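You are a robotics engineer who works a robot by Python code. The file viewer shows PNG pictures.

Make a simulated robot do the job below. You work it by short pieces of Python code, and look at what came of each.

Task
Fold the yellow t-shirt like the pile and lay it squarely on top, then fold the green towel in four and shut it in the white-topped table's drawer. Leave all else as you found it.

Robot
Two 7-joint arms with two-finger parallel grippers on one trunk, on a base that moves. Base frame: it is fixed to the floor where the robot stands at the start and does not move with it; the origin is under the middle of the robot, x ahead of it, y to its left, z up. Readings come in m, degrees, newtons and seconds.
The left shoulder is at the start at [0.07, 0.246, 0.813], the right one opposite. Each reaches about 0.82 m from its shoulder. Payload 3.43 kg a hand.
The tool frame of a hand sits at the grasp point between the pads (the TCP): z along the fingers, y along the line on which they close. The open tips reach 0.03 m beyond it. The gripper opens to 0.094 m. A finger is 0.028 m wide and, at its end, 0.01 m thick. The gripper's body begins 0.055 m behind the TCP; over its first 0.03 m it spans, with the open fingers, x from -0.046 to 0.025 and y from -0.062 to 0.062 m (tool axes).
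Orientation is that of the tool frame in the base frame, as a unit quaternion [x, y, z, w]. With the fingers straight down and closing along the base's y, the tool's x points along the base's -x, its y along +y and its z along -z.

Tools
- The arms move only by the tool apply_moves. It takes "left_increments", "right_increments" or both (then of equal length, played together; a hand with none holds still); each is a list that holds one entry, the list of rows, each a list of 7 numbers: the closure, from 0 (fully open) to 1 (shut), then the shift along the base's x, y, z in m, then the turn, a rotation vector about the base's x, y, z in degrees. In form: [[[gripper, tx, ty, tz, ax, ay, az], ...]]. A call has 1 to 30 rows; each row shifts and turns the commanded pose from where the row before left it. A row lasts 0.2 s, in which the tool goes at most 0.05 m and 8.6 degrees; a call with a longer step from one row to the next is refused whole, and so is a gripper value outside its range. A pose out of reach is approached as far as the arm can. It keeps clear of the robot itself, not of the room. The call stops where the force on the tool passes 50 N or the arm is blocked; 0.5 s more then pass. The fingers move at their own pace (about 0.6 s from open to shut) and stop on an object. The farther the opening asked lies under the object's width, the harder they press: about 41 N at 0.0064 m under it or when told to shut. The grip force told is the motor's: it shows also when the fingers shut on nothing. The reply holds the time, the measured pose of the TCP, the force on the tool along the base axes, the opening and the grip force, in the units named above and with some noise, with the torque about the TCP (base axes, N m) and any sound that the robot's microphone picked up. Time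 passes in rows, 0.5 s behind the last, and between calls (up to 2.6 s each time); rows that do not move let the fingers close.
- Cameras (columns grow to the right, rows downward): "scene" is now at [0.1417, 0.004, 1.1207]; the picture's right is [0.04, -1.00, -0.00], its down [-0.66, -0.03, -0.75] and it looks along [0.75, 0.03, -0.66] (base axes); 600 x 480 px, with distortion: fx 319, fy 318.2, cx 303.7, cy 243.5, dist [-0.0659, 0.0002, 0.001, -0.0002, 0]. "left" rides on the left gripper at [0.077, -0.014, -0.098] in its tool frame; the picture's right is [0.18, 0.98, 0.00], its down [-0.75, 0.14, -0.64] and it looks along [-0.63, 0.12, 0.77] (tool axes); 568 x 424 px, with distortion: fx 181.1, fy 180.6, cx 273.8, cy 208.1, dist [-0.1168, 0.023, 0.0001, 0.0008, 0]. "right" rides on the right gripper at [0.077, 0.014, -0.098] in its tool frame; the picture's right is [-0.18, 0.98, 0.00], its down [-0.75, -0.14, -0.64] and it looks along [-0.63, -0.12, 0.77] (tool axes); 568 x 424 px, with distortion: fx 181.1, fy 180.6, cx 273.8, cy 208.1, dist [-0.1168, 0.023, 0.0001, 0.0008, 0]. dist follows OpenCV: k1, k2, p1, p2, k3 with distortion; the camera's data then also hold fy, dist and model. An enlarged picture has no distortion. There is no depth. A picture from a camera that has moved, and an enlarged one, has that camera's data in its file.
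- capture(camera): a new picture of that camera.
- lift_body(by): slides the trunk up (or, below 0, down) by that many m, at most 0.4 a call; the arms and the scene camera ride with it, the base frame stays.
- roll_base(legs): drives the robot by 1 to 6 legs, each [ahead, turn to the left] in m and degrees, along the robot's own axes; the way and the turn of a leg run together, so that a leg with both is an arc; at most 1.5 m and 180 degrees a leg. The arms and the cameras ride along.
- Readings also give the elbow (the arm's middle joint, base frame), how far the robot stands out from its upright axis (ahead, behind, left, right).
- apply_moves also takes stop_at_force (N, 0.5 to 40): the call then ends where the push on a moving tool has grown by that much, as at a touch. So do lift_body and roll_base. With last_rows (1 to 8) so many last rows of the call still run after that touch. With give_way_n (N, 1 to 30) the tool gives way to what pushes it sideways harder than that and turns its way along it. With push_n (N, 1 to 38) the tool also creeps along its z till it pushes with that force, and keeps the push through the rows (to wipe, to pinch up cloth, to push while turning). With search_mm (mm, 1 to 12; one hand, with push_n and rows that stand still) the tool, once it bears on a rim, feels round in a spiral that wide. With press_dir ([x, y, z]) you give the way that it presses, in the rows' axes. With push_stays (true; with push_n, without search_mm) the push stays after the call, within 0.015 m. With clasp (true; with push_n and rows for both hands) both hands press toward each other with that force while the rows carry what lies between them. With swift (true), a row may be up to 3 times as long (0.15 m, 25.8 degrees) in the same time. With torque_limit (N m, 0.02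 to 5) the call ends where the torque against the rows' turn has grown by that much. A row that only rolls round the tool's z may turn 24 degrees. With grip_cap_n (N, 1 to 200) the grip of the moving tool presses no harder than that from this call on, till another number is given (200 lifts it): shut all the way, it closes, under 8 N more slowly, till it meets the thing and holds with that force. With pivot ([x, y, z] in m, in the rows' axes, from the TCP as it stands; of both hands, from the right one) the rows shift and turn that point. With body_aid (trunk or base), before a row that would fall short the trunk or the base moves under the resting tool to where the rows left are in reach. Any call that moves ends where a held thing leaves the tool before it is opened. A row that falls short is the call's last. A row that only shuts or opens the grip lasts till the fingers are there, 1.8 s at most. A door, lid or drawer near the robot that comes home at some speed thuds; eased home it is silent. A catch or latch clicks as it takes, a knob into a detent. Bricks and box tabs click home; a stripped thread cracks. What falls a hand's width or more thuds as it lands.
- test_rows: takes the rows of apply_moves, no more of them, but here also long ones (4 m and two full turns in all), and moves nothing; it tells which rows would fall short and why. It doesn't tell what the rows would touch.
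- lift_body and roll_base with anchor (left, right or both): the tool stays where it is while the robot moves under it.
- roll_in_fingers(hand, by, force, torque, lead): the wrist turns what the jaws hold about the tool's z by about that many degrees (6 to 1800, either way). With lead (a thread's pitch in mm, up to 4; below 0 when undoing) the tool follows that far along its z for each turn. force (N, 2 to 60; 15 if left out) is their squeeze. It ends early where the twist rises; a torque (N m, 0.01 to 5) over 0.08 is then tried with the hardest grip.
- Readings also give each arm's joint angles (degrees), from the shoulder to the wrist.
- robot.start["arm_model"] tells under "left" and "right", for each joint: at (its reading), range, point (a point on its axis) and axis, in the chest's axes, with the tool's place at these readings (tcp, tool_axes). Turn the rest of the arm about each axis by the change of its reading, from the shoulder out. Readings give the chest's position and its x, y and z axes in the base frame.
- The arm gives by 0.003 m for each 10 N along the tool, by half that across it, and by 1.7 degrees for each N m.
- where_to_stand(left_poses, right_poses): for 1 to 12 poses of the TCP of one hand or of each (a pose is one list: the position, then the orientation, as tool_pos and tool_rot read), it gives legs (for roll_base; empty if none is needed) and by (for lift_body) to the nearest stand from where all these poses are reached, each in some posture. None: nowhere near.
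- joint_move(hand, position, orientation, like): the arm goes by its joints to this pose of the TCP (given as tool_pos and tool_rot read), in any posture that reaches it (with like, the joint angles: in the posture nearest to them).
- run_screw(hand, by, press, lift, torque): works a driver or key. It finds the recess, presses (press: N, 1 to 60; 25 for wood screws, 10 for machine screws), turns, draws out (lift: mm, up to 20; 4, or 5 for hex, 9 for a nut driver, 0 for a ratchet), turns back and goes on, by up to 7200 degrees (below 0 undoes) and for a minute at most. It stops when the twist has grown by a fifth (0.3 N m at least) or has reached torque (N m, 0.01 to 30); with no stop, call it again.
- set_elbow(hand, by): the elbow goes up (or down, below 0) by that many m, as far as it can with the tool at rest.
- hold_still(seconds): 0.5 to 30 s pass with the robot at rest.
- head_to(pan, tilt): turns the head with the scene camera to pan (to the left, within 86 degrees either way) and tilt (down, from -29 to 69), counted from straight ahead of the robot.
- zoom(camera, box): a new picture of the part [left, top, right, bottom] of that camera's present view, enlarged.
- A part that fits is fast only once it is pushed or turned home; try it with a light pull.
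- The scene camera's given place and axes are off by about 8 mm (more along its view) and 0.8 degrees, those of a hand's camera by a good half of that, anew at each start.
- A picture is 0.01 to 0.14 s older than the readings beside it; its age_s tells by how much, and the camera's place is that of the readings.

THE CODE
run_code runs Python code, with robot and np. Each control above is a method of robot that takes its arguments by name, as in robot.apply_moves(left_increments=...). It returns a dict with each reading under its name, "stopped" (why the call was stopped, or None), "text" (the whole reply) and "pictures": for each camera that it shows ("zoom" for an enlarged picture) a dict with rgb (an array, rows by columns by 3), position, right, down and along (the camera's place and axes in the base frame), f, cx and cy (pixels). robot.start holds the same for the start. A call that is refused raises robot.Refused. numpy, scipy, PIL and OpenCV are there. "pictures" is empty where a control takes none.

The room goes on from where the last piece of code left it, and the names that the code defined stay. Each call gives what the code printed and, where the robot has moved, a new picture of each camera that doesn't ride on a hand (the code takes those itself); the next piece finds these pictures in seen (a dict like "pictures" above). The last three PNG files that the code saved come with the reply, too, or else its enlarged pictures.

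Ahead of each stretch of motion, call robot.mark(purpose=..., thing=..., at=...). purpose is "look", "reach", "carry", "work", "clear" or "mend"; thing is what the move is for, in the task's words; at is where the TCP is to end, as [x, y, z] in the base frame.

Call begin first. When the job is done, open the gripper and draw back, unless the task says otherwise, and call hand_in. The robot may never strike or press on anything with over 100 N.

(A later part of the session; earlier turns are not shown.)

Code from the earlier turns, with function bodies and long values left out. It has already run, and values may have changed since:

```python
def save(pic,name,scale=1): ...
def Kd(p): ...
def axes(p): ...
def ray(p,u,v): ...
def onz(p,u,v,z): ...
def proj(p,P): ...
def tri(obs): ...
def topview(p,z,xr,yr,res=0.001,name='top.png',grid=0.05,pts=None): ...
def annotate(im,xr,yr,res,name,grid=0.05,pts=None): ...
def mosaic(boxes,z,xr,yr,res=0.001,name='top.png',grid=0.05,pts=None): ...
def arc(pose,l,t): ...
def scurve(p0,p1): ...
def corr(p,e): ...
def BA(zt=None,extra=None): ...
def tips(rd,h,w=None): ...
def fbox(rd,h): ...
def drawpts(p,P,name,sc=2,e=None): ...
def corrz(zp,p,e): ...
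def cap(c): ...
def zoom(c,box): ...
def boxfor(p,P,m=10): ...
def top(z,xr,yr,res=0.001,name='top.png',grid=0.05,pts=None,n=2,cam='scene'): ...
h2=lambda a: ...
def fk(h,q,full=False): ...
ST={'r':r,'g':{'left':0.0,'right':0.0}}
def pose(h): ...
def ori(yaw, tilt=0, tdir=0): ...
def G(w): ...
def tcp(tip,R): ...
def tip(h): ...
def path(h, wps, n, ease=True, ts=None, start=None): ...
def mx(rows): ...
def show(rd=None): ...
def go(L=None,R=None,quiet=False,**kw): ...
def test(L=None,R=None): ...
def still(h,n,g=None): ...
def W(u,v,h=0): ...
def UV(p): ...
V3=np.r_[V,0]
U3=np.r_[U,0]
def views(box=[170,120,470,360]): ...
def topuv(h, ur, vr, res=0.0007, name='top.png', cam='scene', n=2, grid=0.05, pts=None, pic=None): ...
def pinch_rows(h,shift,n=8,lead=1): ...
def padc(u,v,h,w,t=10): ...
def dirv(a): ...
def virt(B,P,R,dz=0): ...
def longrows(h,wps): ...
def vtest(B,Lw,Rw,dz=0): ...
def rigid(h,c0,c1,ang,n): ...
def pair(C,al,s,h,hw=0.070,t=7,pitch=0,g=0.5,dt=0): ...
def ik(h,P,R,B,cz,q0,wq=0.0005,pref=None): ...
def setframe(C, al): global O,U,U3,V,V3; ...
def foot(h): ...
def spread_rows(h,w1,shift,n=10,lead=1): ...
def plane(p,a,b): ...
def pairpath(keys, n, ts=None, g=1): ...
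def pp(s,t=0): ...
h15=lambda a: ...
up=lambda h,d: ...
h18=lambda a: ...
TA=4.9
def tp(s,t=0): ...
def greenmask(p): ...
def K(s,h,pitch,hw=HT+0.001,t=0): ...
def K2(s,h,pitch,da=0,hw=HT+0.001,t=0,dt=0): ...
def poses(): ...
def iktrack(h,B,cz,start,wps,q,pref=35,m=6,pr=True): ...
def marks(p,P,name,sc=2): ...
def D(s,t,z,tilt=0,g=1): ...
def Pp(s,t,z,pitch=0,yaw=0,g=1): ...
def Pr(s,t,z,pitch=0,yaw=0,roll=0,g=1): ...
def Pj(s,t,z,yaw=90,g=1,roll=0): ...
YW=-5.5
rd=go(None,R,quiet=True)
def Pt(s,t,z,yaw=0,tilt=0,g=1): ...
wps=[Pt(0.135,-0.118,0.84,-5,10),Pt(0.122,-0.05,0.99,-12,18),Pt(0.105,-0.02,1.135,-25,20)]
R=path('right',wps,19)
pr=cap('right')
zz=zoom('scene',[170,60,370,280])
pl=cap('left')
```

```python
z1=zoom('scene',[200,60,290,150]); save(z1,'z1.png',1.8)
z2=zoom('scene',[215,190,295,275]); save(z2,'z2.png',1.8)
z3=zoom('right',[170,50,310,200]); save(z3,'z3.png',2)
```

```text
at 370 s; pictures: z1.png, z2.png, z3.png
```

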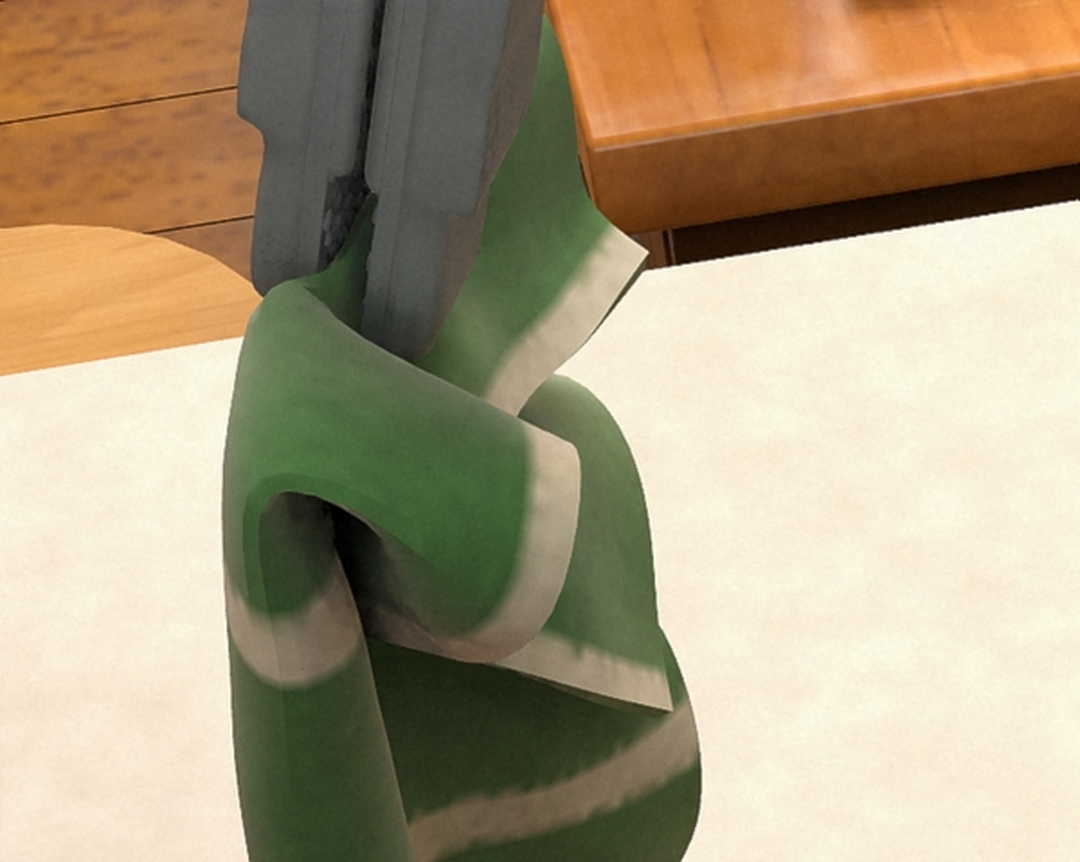

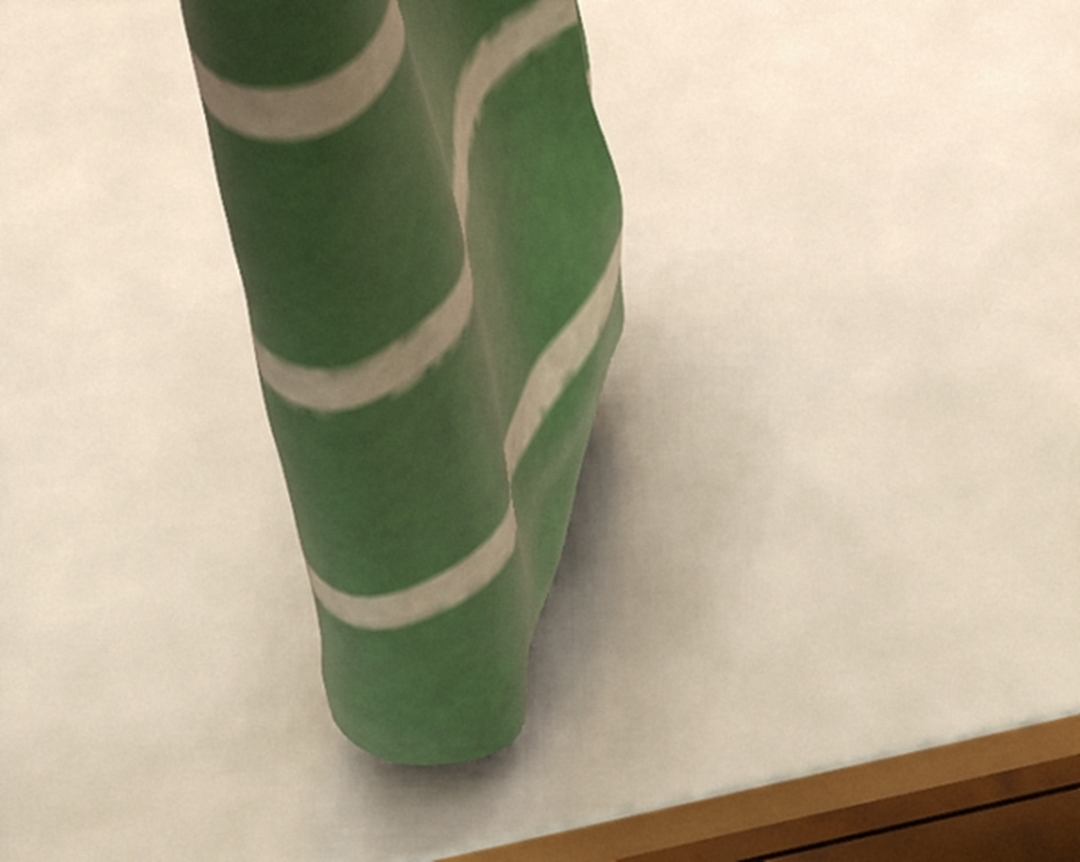

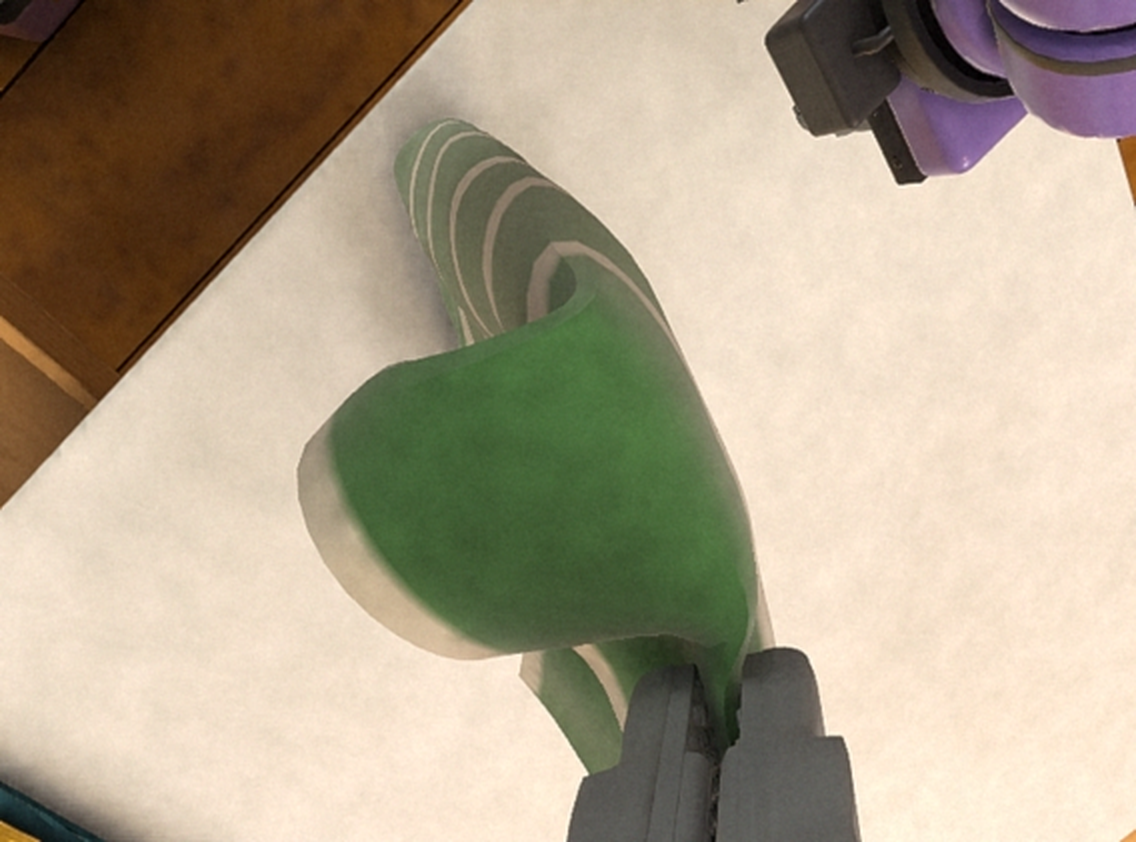

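```python
wps=[Pt(0.108,0.06,1.147,-12,30),Pt(0.115,0.112,1.135,-3,35),Pt(0.125,0.07,1.085,0,32),Pt(0.13,-0.03,0.992,0,26),Pt(0.13,-0.13,0.897,0,18),Pt(0.13,-0.195,0.84,0,10)]
R=path('right',wps,26,ts=[3,6,9.5,15,20.5,24])
tl=tip('left'); Rl=pose('left')[1]
L=path('left',[(tl+V3*0.10+[0,0,0.01],Rl,G(0.012))],6); L+=[[G(0.012),0,0,0,0,0,0]]*20
test(L,R)
robot.mark(purpose='mend',thing='green towel',at=[float(x) for x in tcp(*wps[-1][:2])])
go(L,R)
pr=cap('right'); save(pr,'r.png',2)
zz=zoom('scene',[180,130,400,290]); save(zz,'s.png',2)
pl=cap('left'); save(pl,'l.png',2)
```

```text
L (np.float64(0.0204), np.float64(0.0))
R (np.float64(0.0262), np.float64(5.57))
every row is in reach
t 376.0 stopped: None
left tip [0.7167 0.5811 0.8091] F [0.2, 0.3, 0.1] w 0.0115 gf 0.0 q [88.9, 53.8, 75.9, 92.4, -66.0, -88.6, -23.6] elb [0.415, 0.735, 1.122]
right tip [0.8081 0.1218 0.8392] F [-0.4, 0.7, 0.2] w 0.0043 gf 41.3 q [81.3, 39.7, 91.4, 79.1, -61.2, -92.5, 66.0] elb [0.534, -0.13, 1.097]
base [0.1912, 0.252, 5.0] chest z 1.1357
>> left joints allow a turn about the tool's z of: [150.0, -270.0]
>> right joints allow a turn about the tool's z of: [170.0, -240.0]
>> stops so far: 1
at 376 s; pictures: scene, r.png, s.png, l.png
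```

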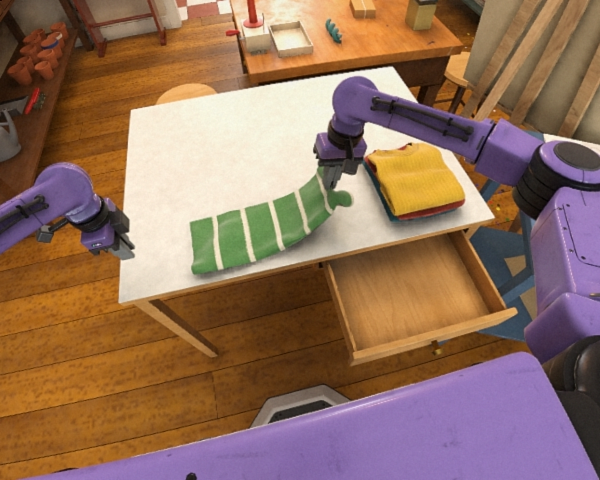

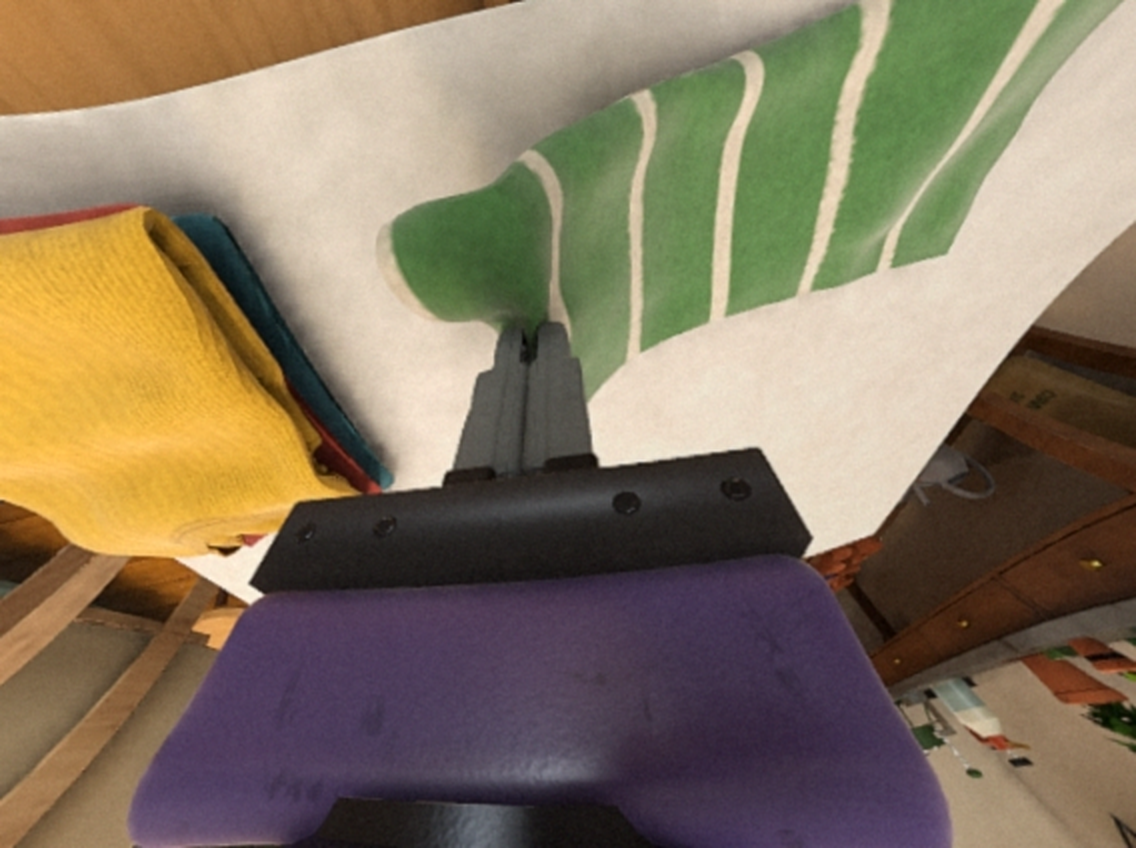

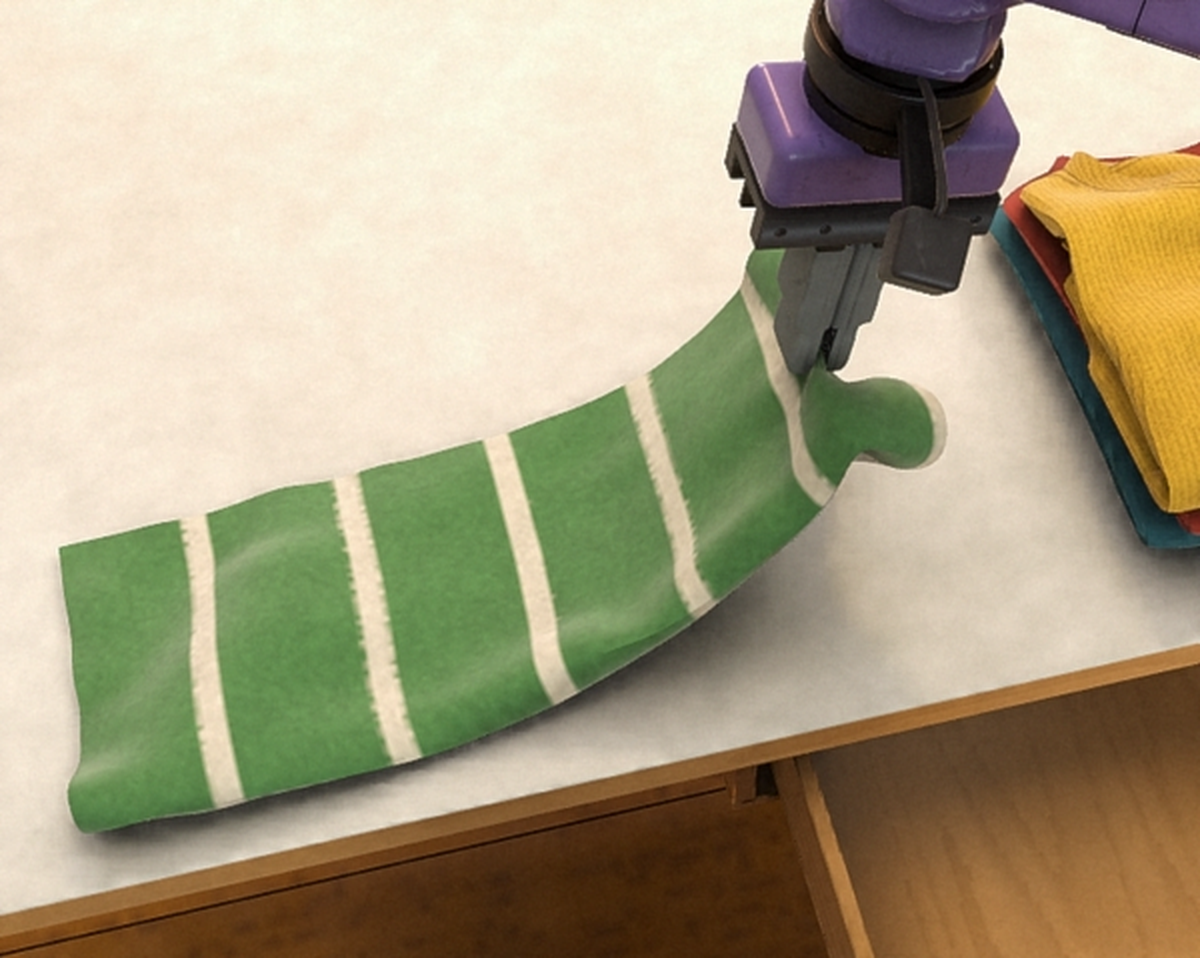

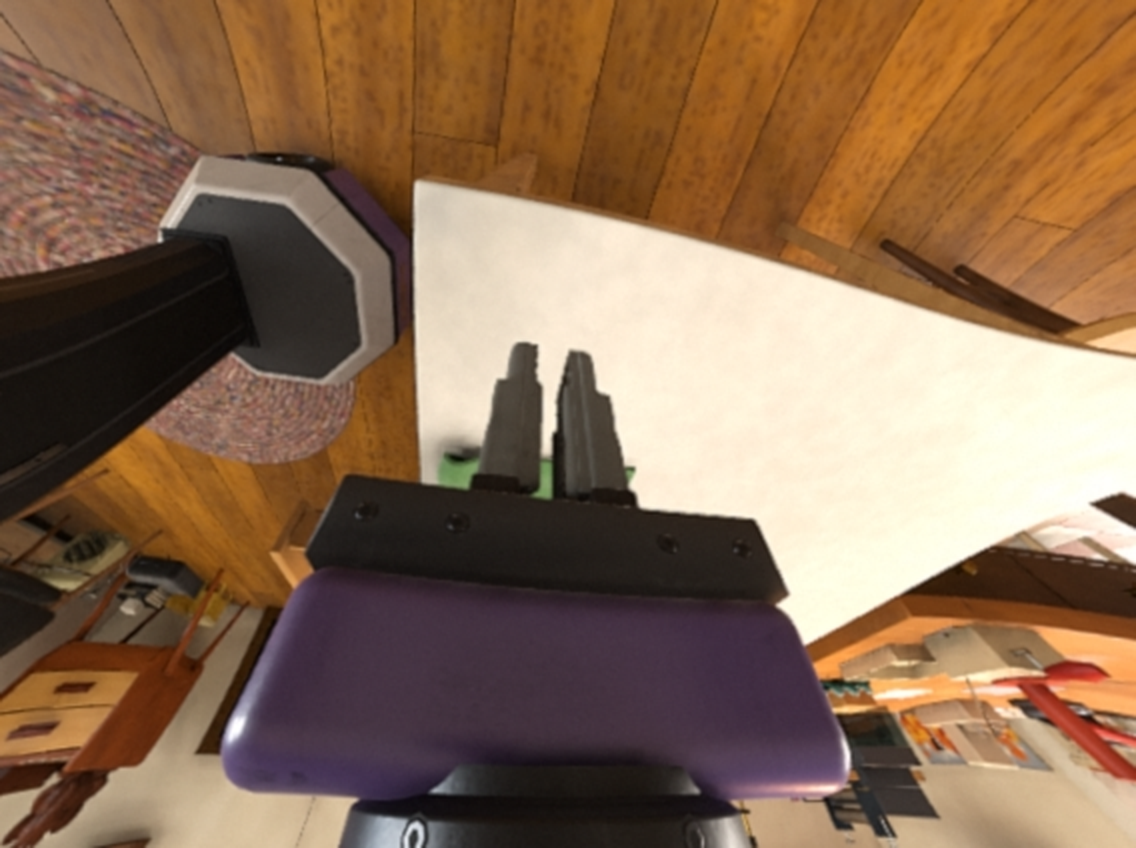

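```python
wps=[Pt(0.13,-0.178,0.805,0,5),Pt(0.13,-0.14,0.778,0,0)]
R=path('right',wps,8); test(None,R)
go(None,R)
pr=cap('right'); save(pr,'r.png',2)
zz=zoom('scene',[180,130,400,290]); save(zz,'s.png',2)
z1=zoom('right',[160,50,360,230]); save(z1,'z1.png',2)
```

```text
R (np.float64(0.0141), np.float64(1.69))
every row is in reach
t 378.3 stopped: None
left tip [0.7168 0.5812 0.809 ] F [0.1, 0.5, 0.2] w 0.0115 gf 0.0 q [89.0, 53.8, 75.9, 92.4, -65.9, -88.7, -23.6] elb [0.415, 0.735, 1.122]
right tip [0.8033 0.176  0.778 ] F [0.7, -0.4, 1.0] w 0.0043 gf 41.1 q [79.5, 25.2, 84.7, 70.2, -68.9, -91.7, 73.5] elb [0.559, -0.062, 1.08]
base [0.1912, 0.252, 5.0] chest z 1.1353
>> right joints allow a turn about the tool's z of: [150.0, -240.0]
>> stops so far: 1
at 379 s; pictures: scene, r.png, s.png, z1.png
```

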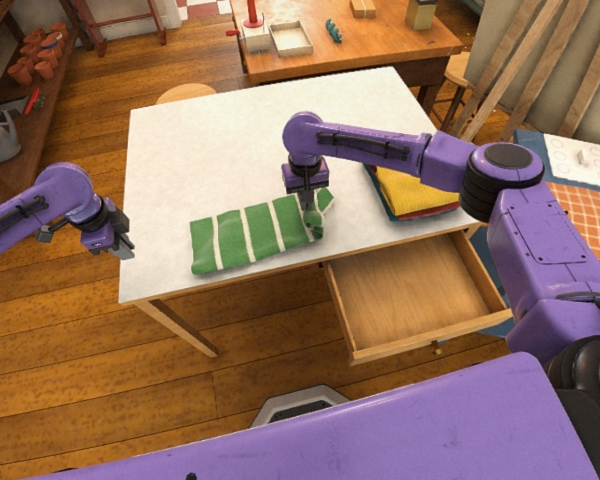

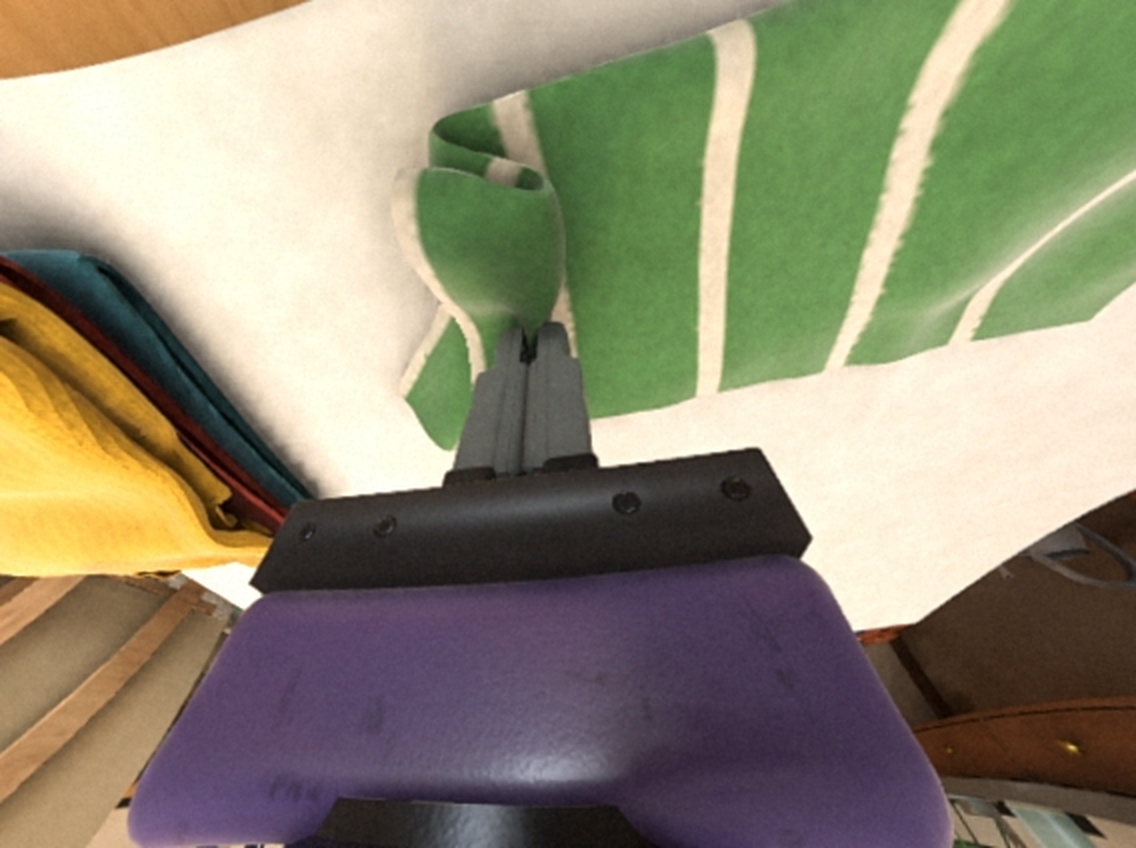

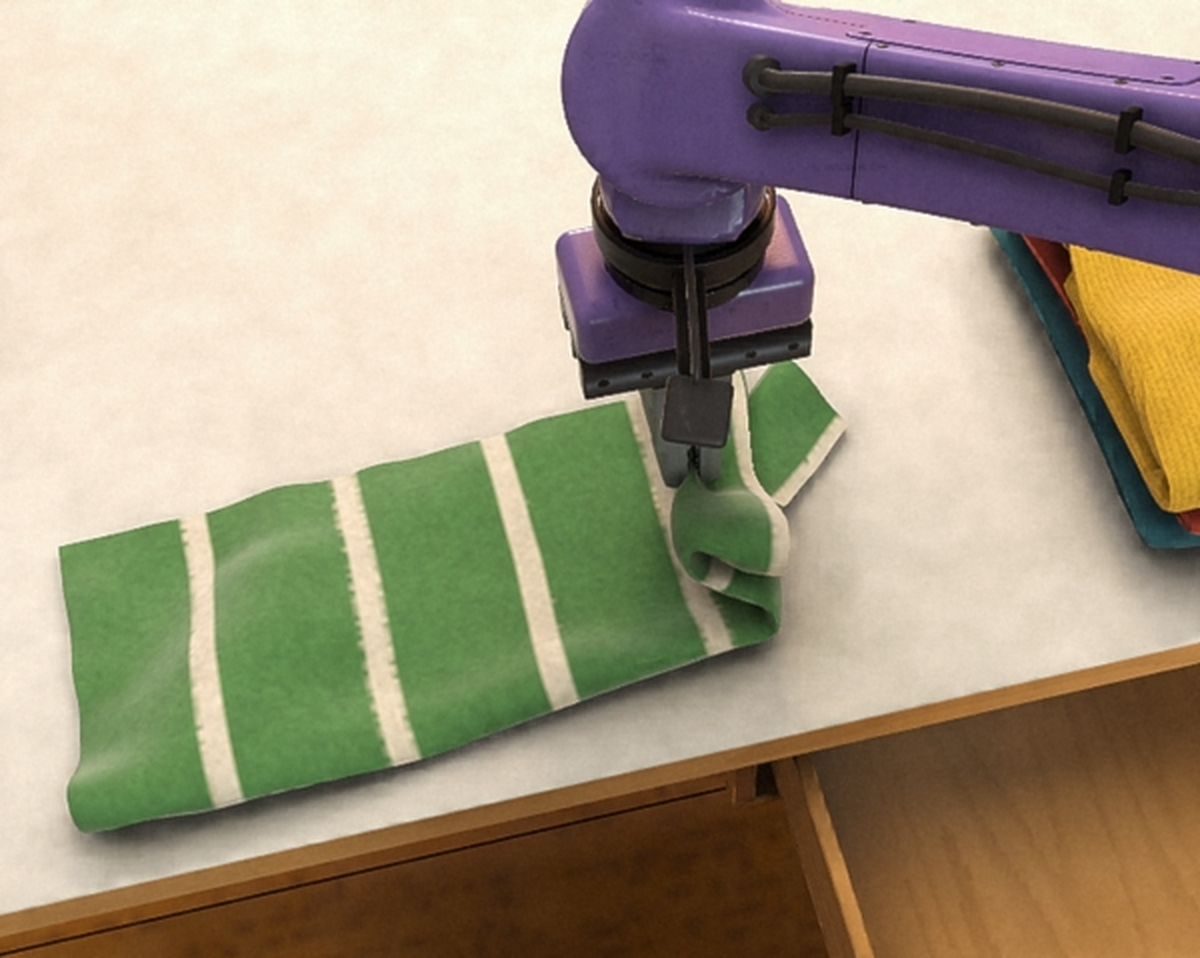

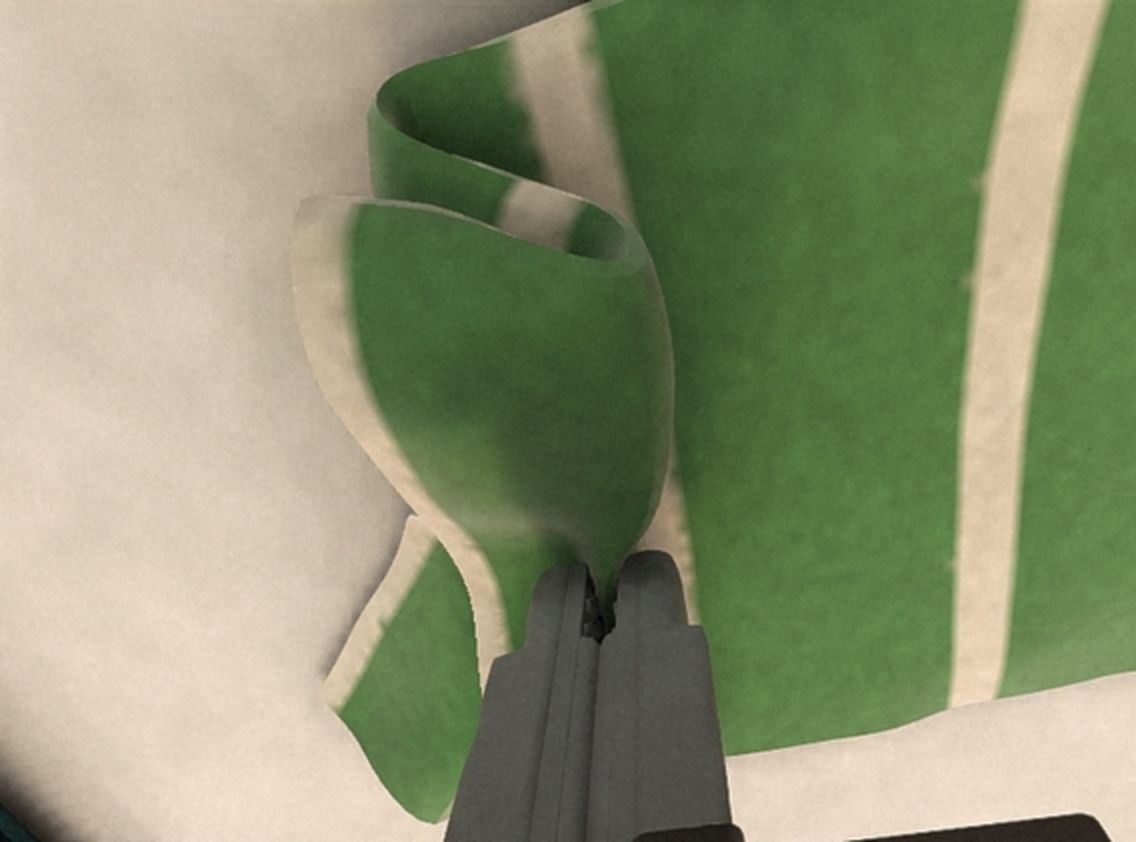

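```python
z1=zoom('left',[205,200,345,260]); save(z1,'z1.png',2)
z2=zoom('scene',[180,205,250,285]); save(z2,'z2.png',1.6)
topuv(0.008,(-0.02,0.30),(-0.30,0.28),0.0005,'top.png',n=2)
```

```text
at 379 s; pictures: z1.png, z2.png, top.png
```

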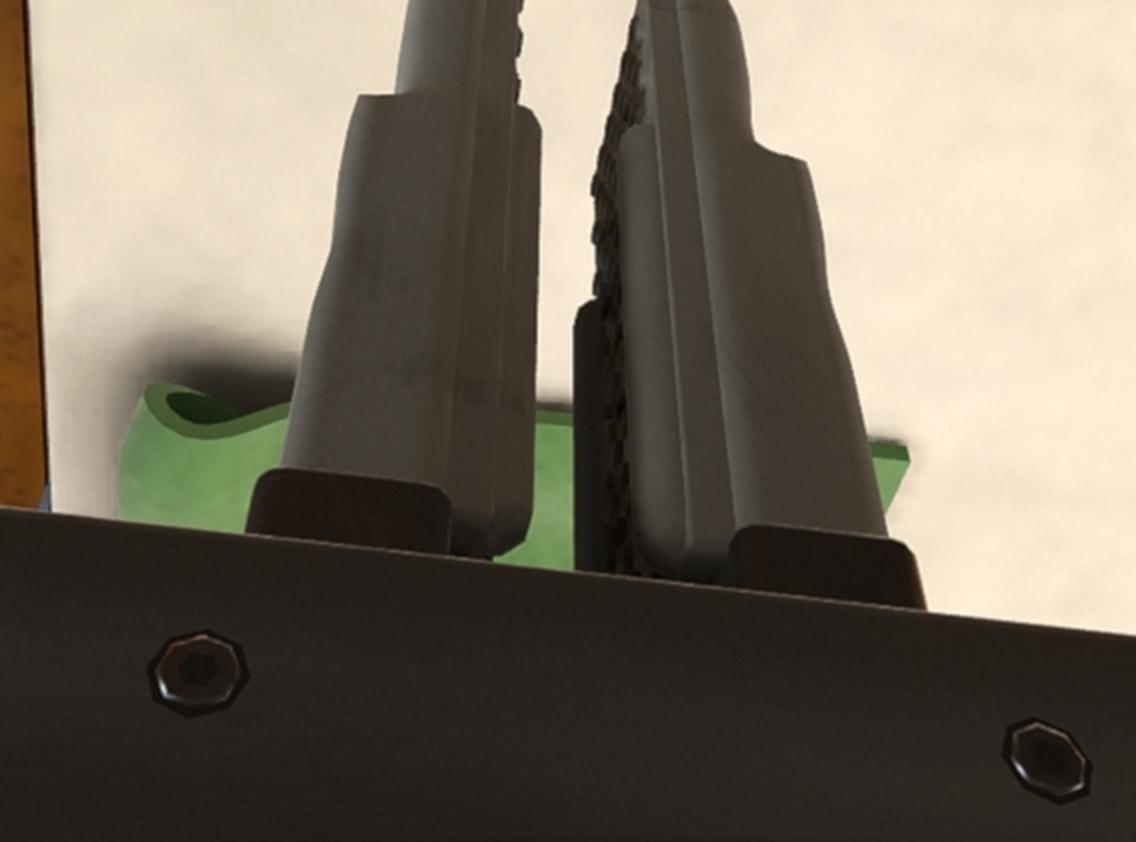

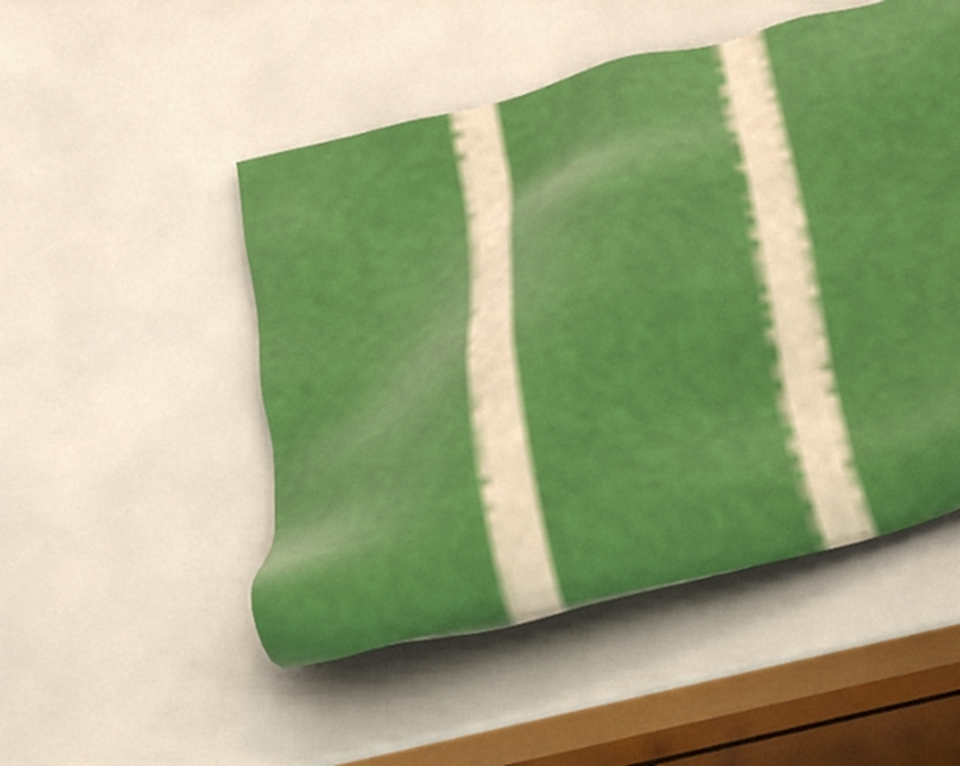

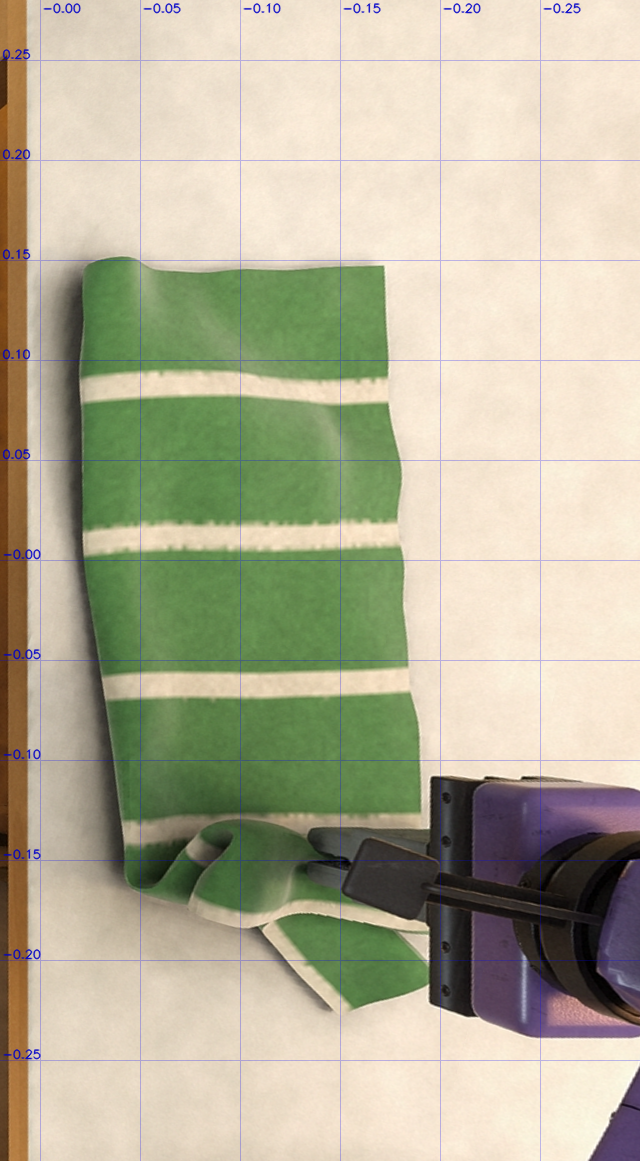

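```python
def PL(s,t,z,yaw=-90,g=1): return (np.r_[tp(s,t),z],ori(TA+yaw),g)
wps=[PL(0.125,0.16,0.79,-90,G(0.038)),PL(0.138,0.119,0.764,-90,G(0.038))]
L=path('left',wps,9); test(L)
robot.mark(purpose='mend',thing='green towel',at=[float(x) for x in tcp(*PL(0.138,0.119,0.744)[:2])])
go(L)
pl=cap('left'); save(pl,'l.png',2)
topuv(0.003,(0.0,0.22),(0.0,0.2),0.0003,'top.png',cam='left',pic=zoom('left',[110,60,400,250]),grid=0.02,pts=[(0.119,0.119),(0.157,0.119)])
```

```text
L (np.float64(0.0247), np.float64(0.25))
every row is in reach
t 381.6 stopped: None
left tip [0.7896 0.4356 0.7644] F [-0.2, 0.3, 0.3] w 0.0385 gf 0.1 q [83.0, 23.0, 76.3, 66.2, -65.3, -85.1, -20.9] elb [0.507, 0.612, 1.092]
right tip [0.803  0.1762 0.7774] F [0.7, 0.0, 0.8] w 0.0043 gf 40.8 q [79.4, 25.2, 84.7, 70.1, -69.0, -91.5, 73.4] elb [0.559, -0.061, 1.08]
base [0.1912, 0.252, 5.0] chest z 1.1359
>> left joints allow a turn about the tool's z of: [150.0, -240.0]
>> stops so far: 1
at 382 s; pictures: scene, l.png, top.png
```

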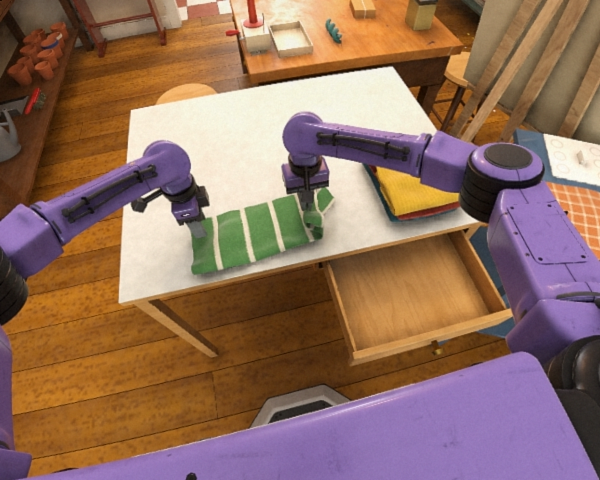

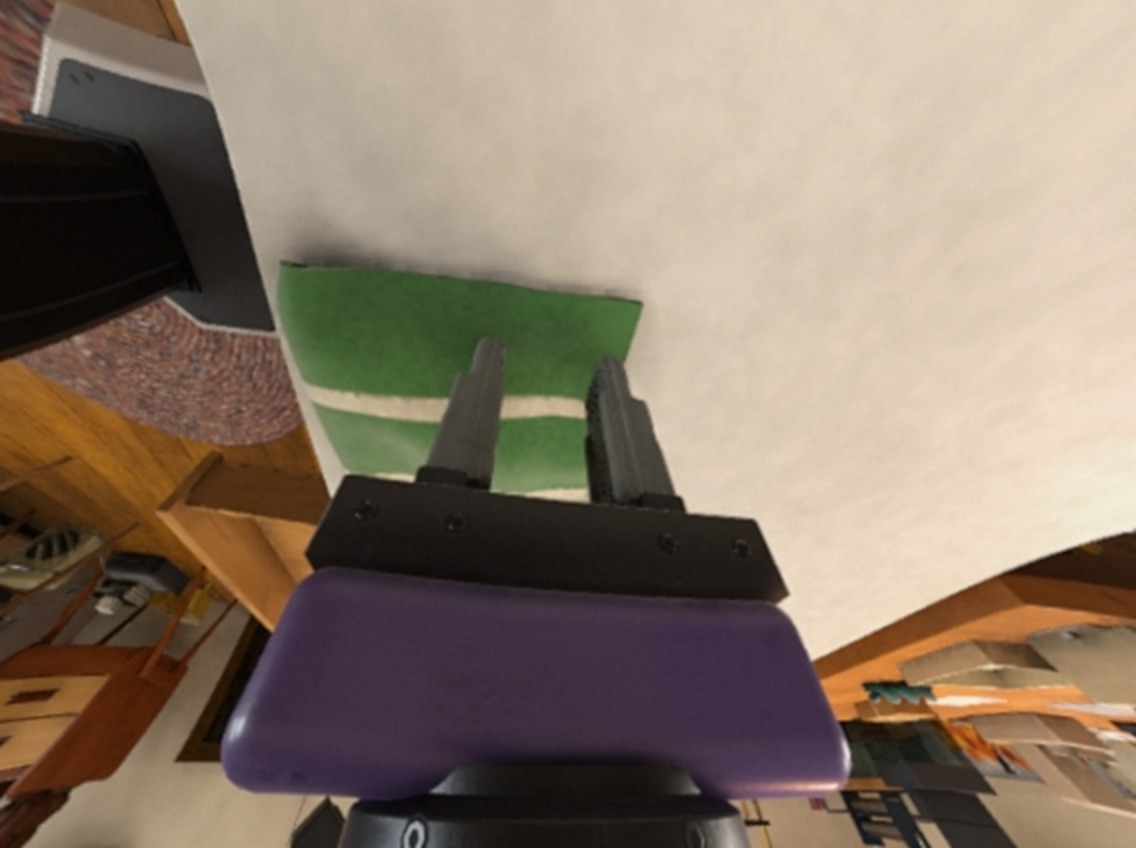

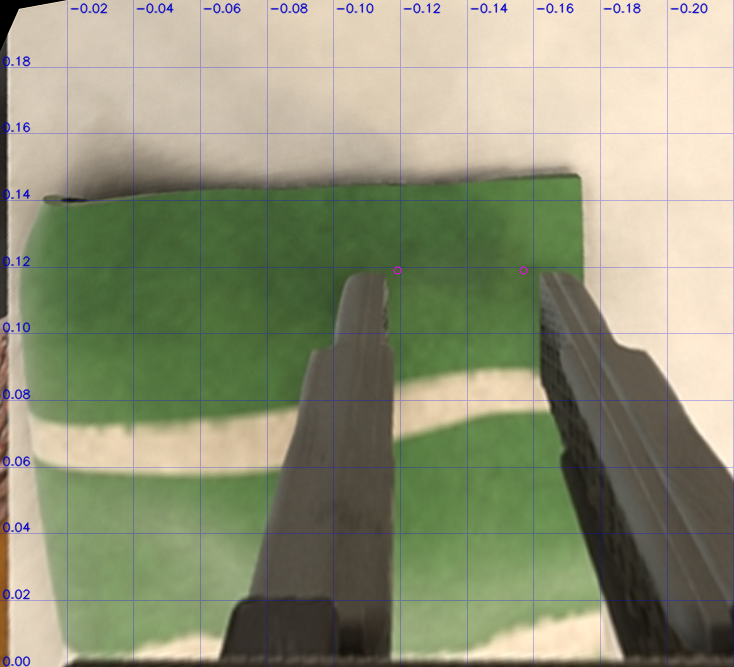

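```python
L=path('left',[PL(0.139,0.121,0.7465,-90,G(0.038))],4)
rd=go(L,quiet=True); print(rd['left_wrist_force'],UV(tip('left')),tip('left'))
go(still('left',4)+pinch_rows('left',-U3*0.0165,n=7,lead=0),push_n=7)
w=ST['r']['left_grip_width']
pl=cap('left'); save(pl,'l.png',2)
```

```text
[-0.1, 0.0, 0.7] [0.1391 0.1213] [0.7903 0.4377 0.7465]
t 386.3 stopped: None
left tip [0.7749 0.4354 0.7443] F [2.1, 1.5, 6.9] w 0.005 gf 7.9 q [82.3, 24.2, 73.9, 69.2, -67.2, -81.5, -20.6] elb [0.503, 0.618, 1.088]
right tip [0.8027 0.1761 0.7776] F [0.5, 0.1, 0.8] w 0.0043 gf 40.4 q [79.3, 25.2, 84.7, 70.1, -69.0, -91.5, 73.4] elb [0.559, -0.061, 1.08]
base [0.1912, 0.252, 5.0] chest z 1.1358
>> left joints allow a turn about the tool's z of: [150.0, -240.0]
>> stops so far: 1
at 386 s; pictures: scene, l.png
```

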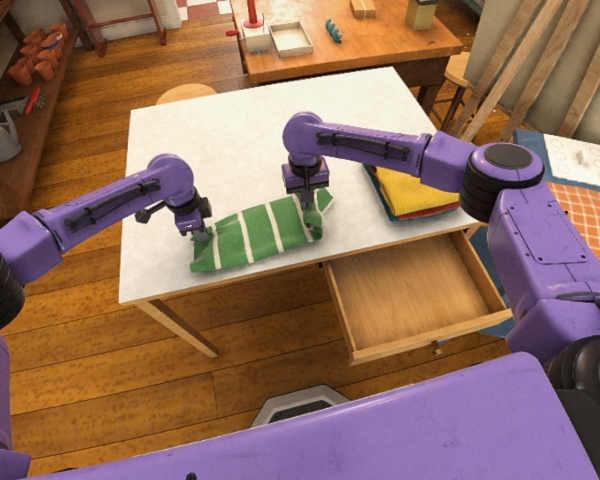

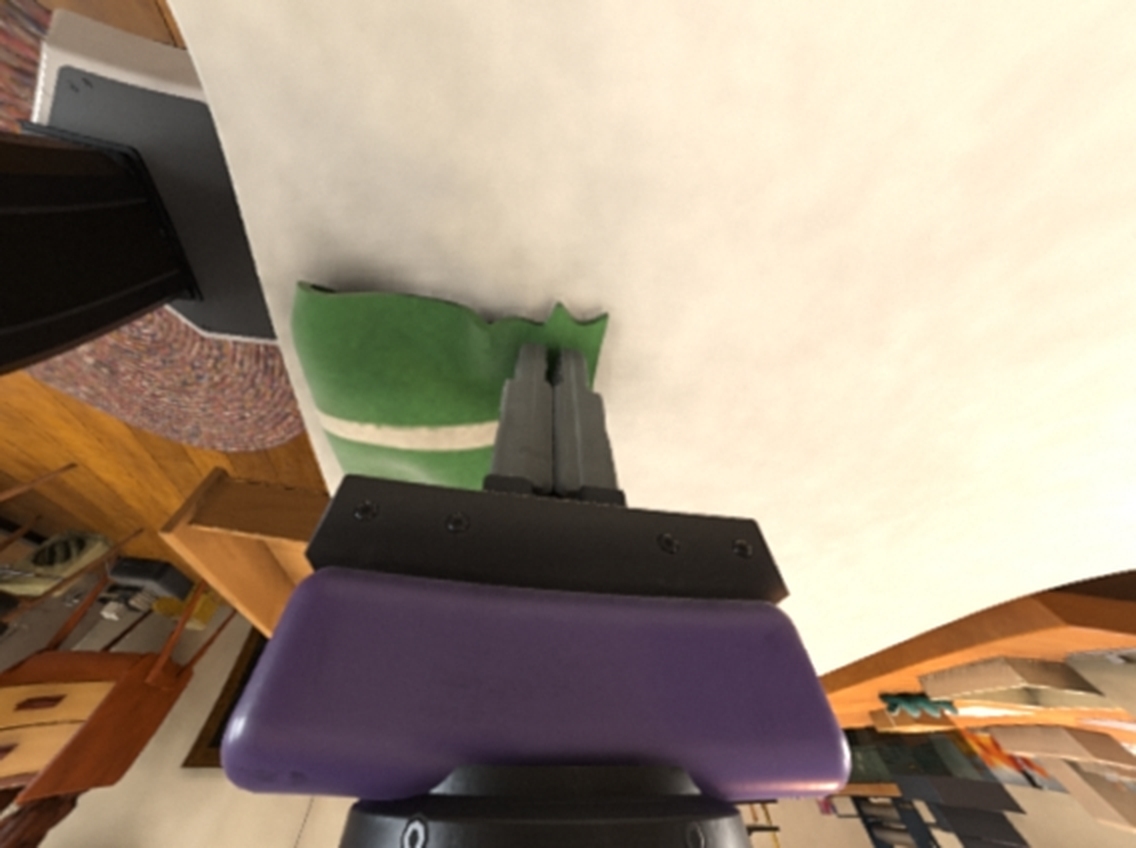

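```python
L=path('left',[PL(0.128,0.14,0.76),PL(0.135,0.192,0.765)],8)
R=path('right',[Pt(0.145,-0.14,0.775,0,-10)],8)
test(L,R); go(L,R)
pr=cap('right'); save(pr,'r.png',2)
zz=zoom('scene',[160,130,400,290]); save(zz,'s.png',2)
```

```text
L (np.float64(0.0125), np.float64(0.09))
R (np.float64(0.0027), np.float64(1.64))
every row is in reach
t 389.2 stopped: None
left tip [0.7794 0.5086 0.7622] F [0.4, 0.2, 0.1] w 0.0047 gf 6.2 q [84.0, 33.1, 74.7, 71.2, -65.4, -83.2, -27.5] elb [0.484, 0.658, 1.099]
right tip [0.8193 0.1778 0.7748] F [0.4, -0.4, 0.9] w 0.0041 gf 41.1 q [81.4, 15.6, 79.9, 59.8, -69.1, -97.9, 76.5] elb [0.568, -0.014, 1.085]
base [0.1912, 0.252, 5.0] chest z 1.136
>> left joints allow a turn about the tool's z of: [140.0, -250.0]
>> right joints allow a turn about the tool's z of: [100.0, -240.0]
>> stops so far: 1
at 389 s; pictures: scene, r.png, s.png
```

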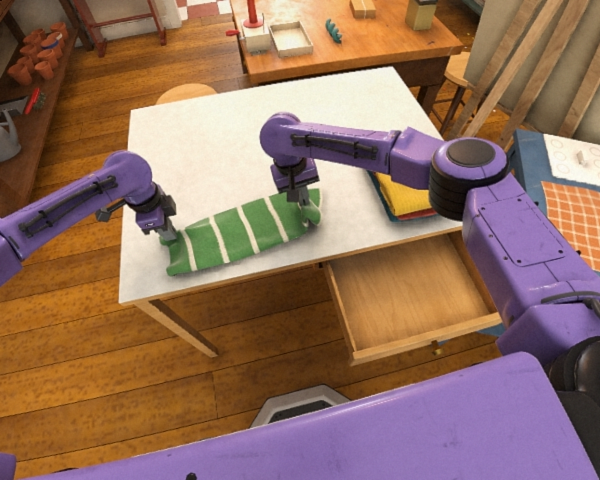

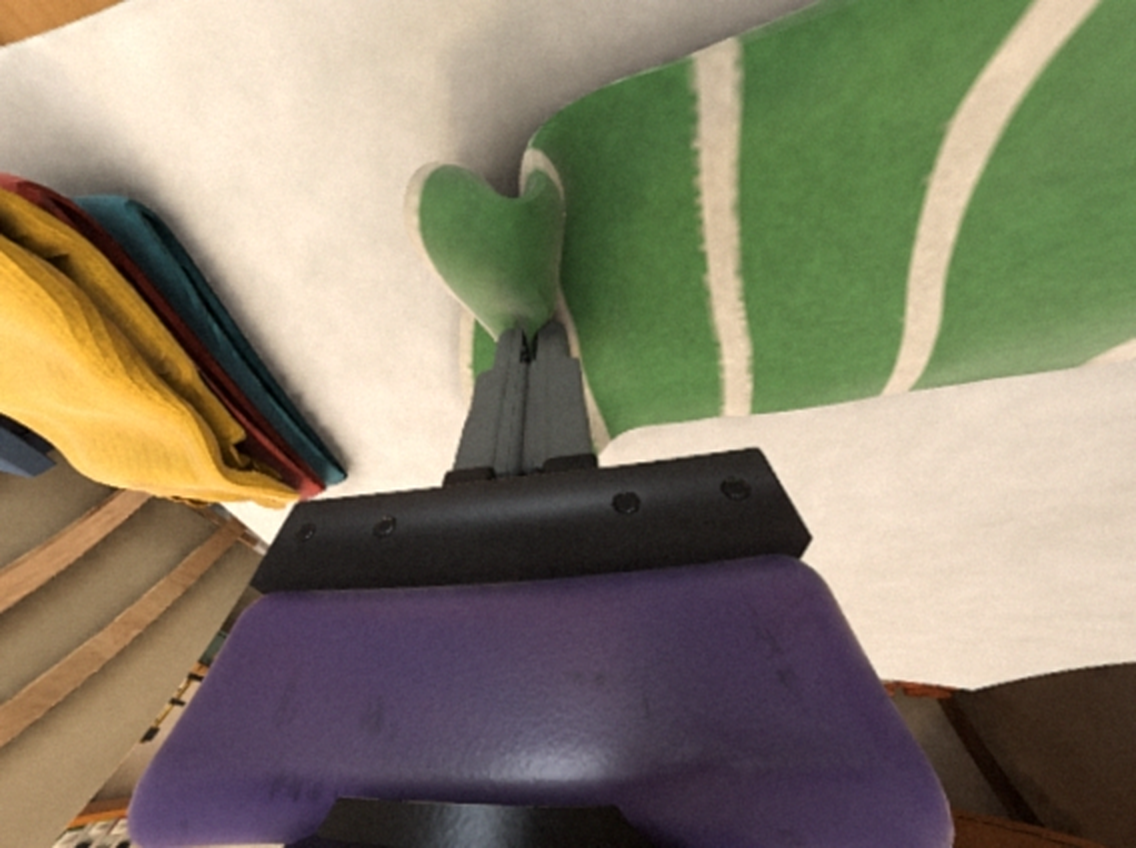

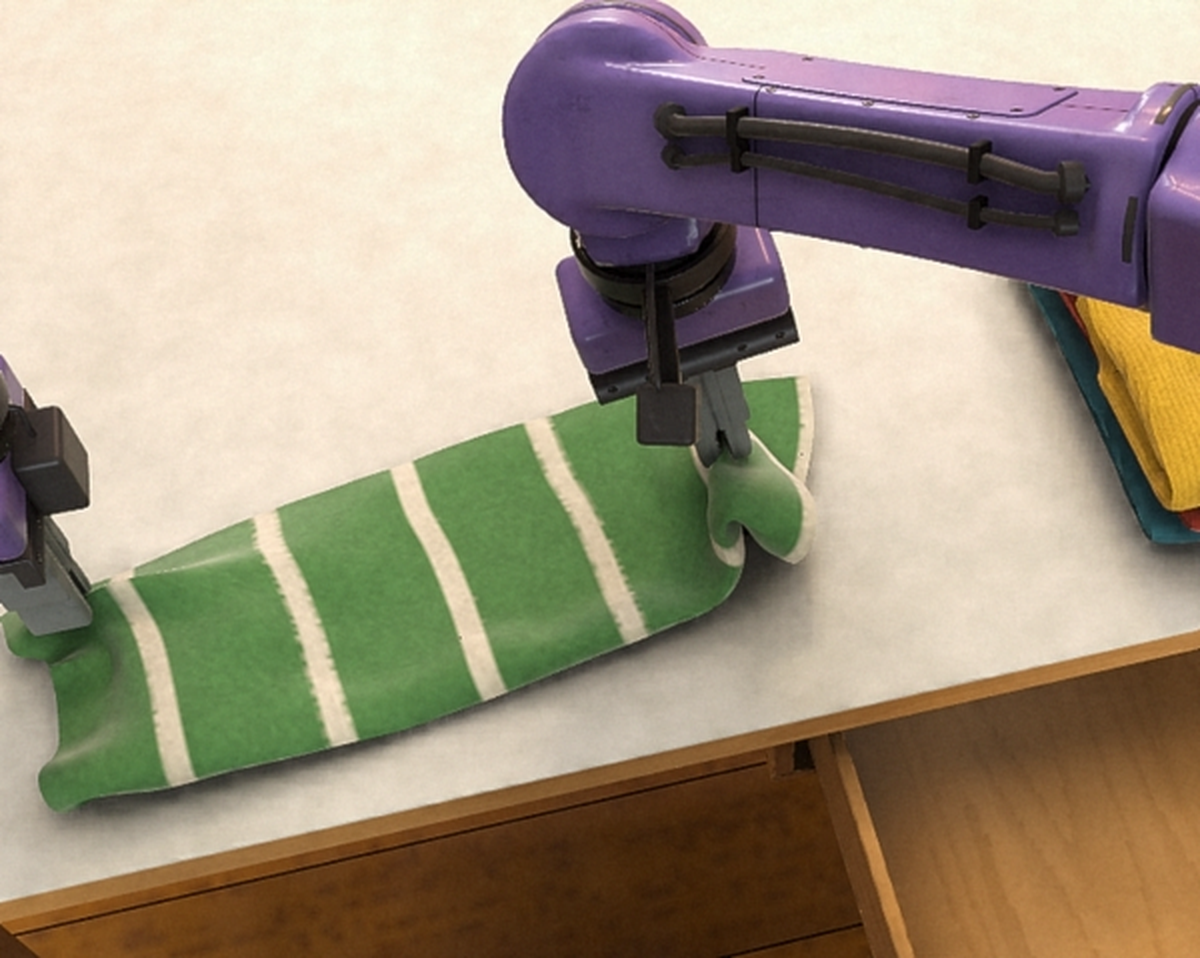

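```python
topuv(0.003,(0.0,0.26),(-0.26,0.0),0.0003,'top.png',n=2,grid=0.02,pts=[UV(tip('right'))])
z1=zoom('scene',[285,175,345,235]); save(z1,'z1.png',2)
z2=zoom('right',[190,60,330,240]); save(z2,'z2.png',2)
```

```text
at 389 s; pictures: top.png, z1.png, z2.png
```

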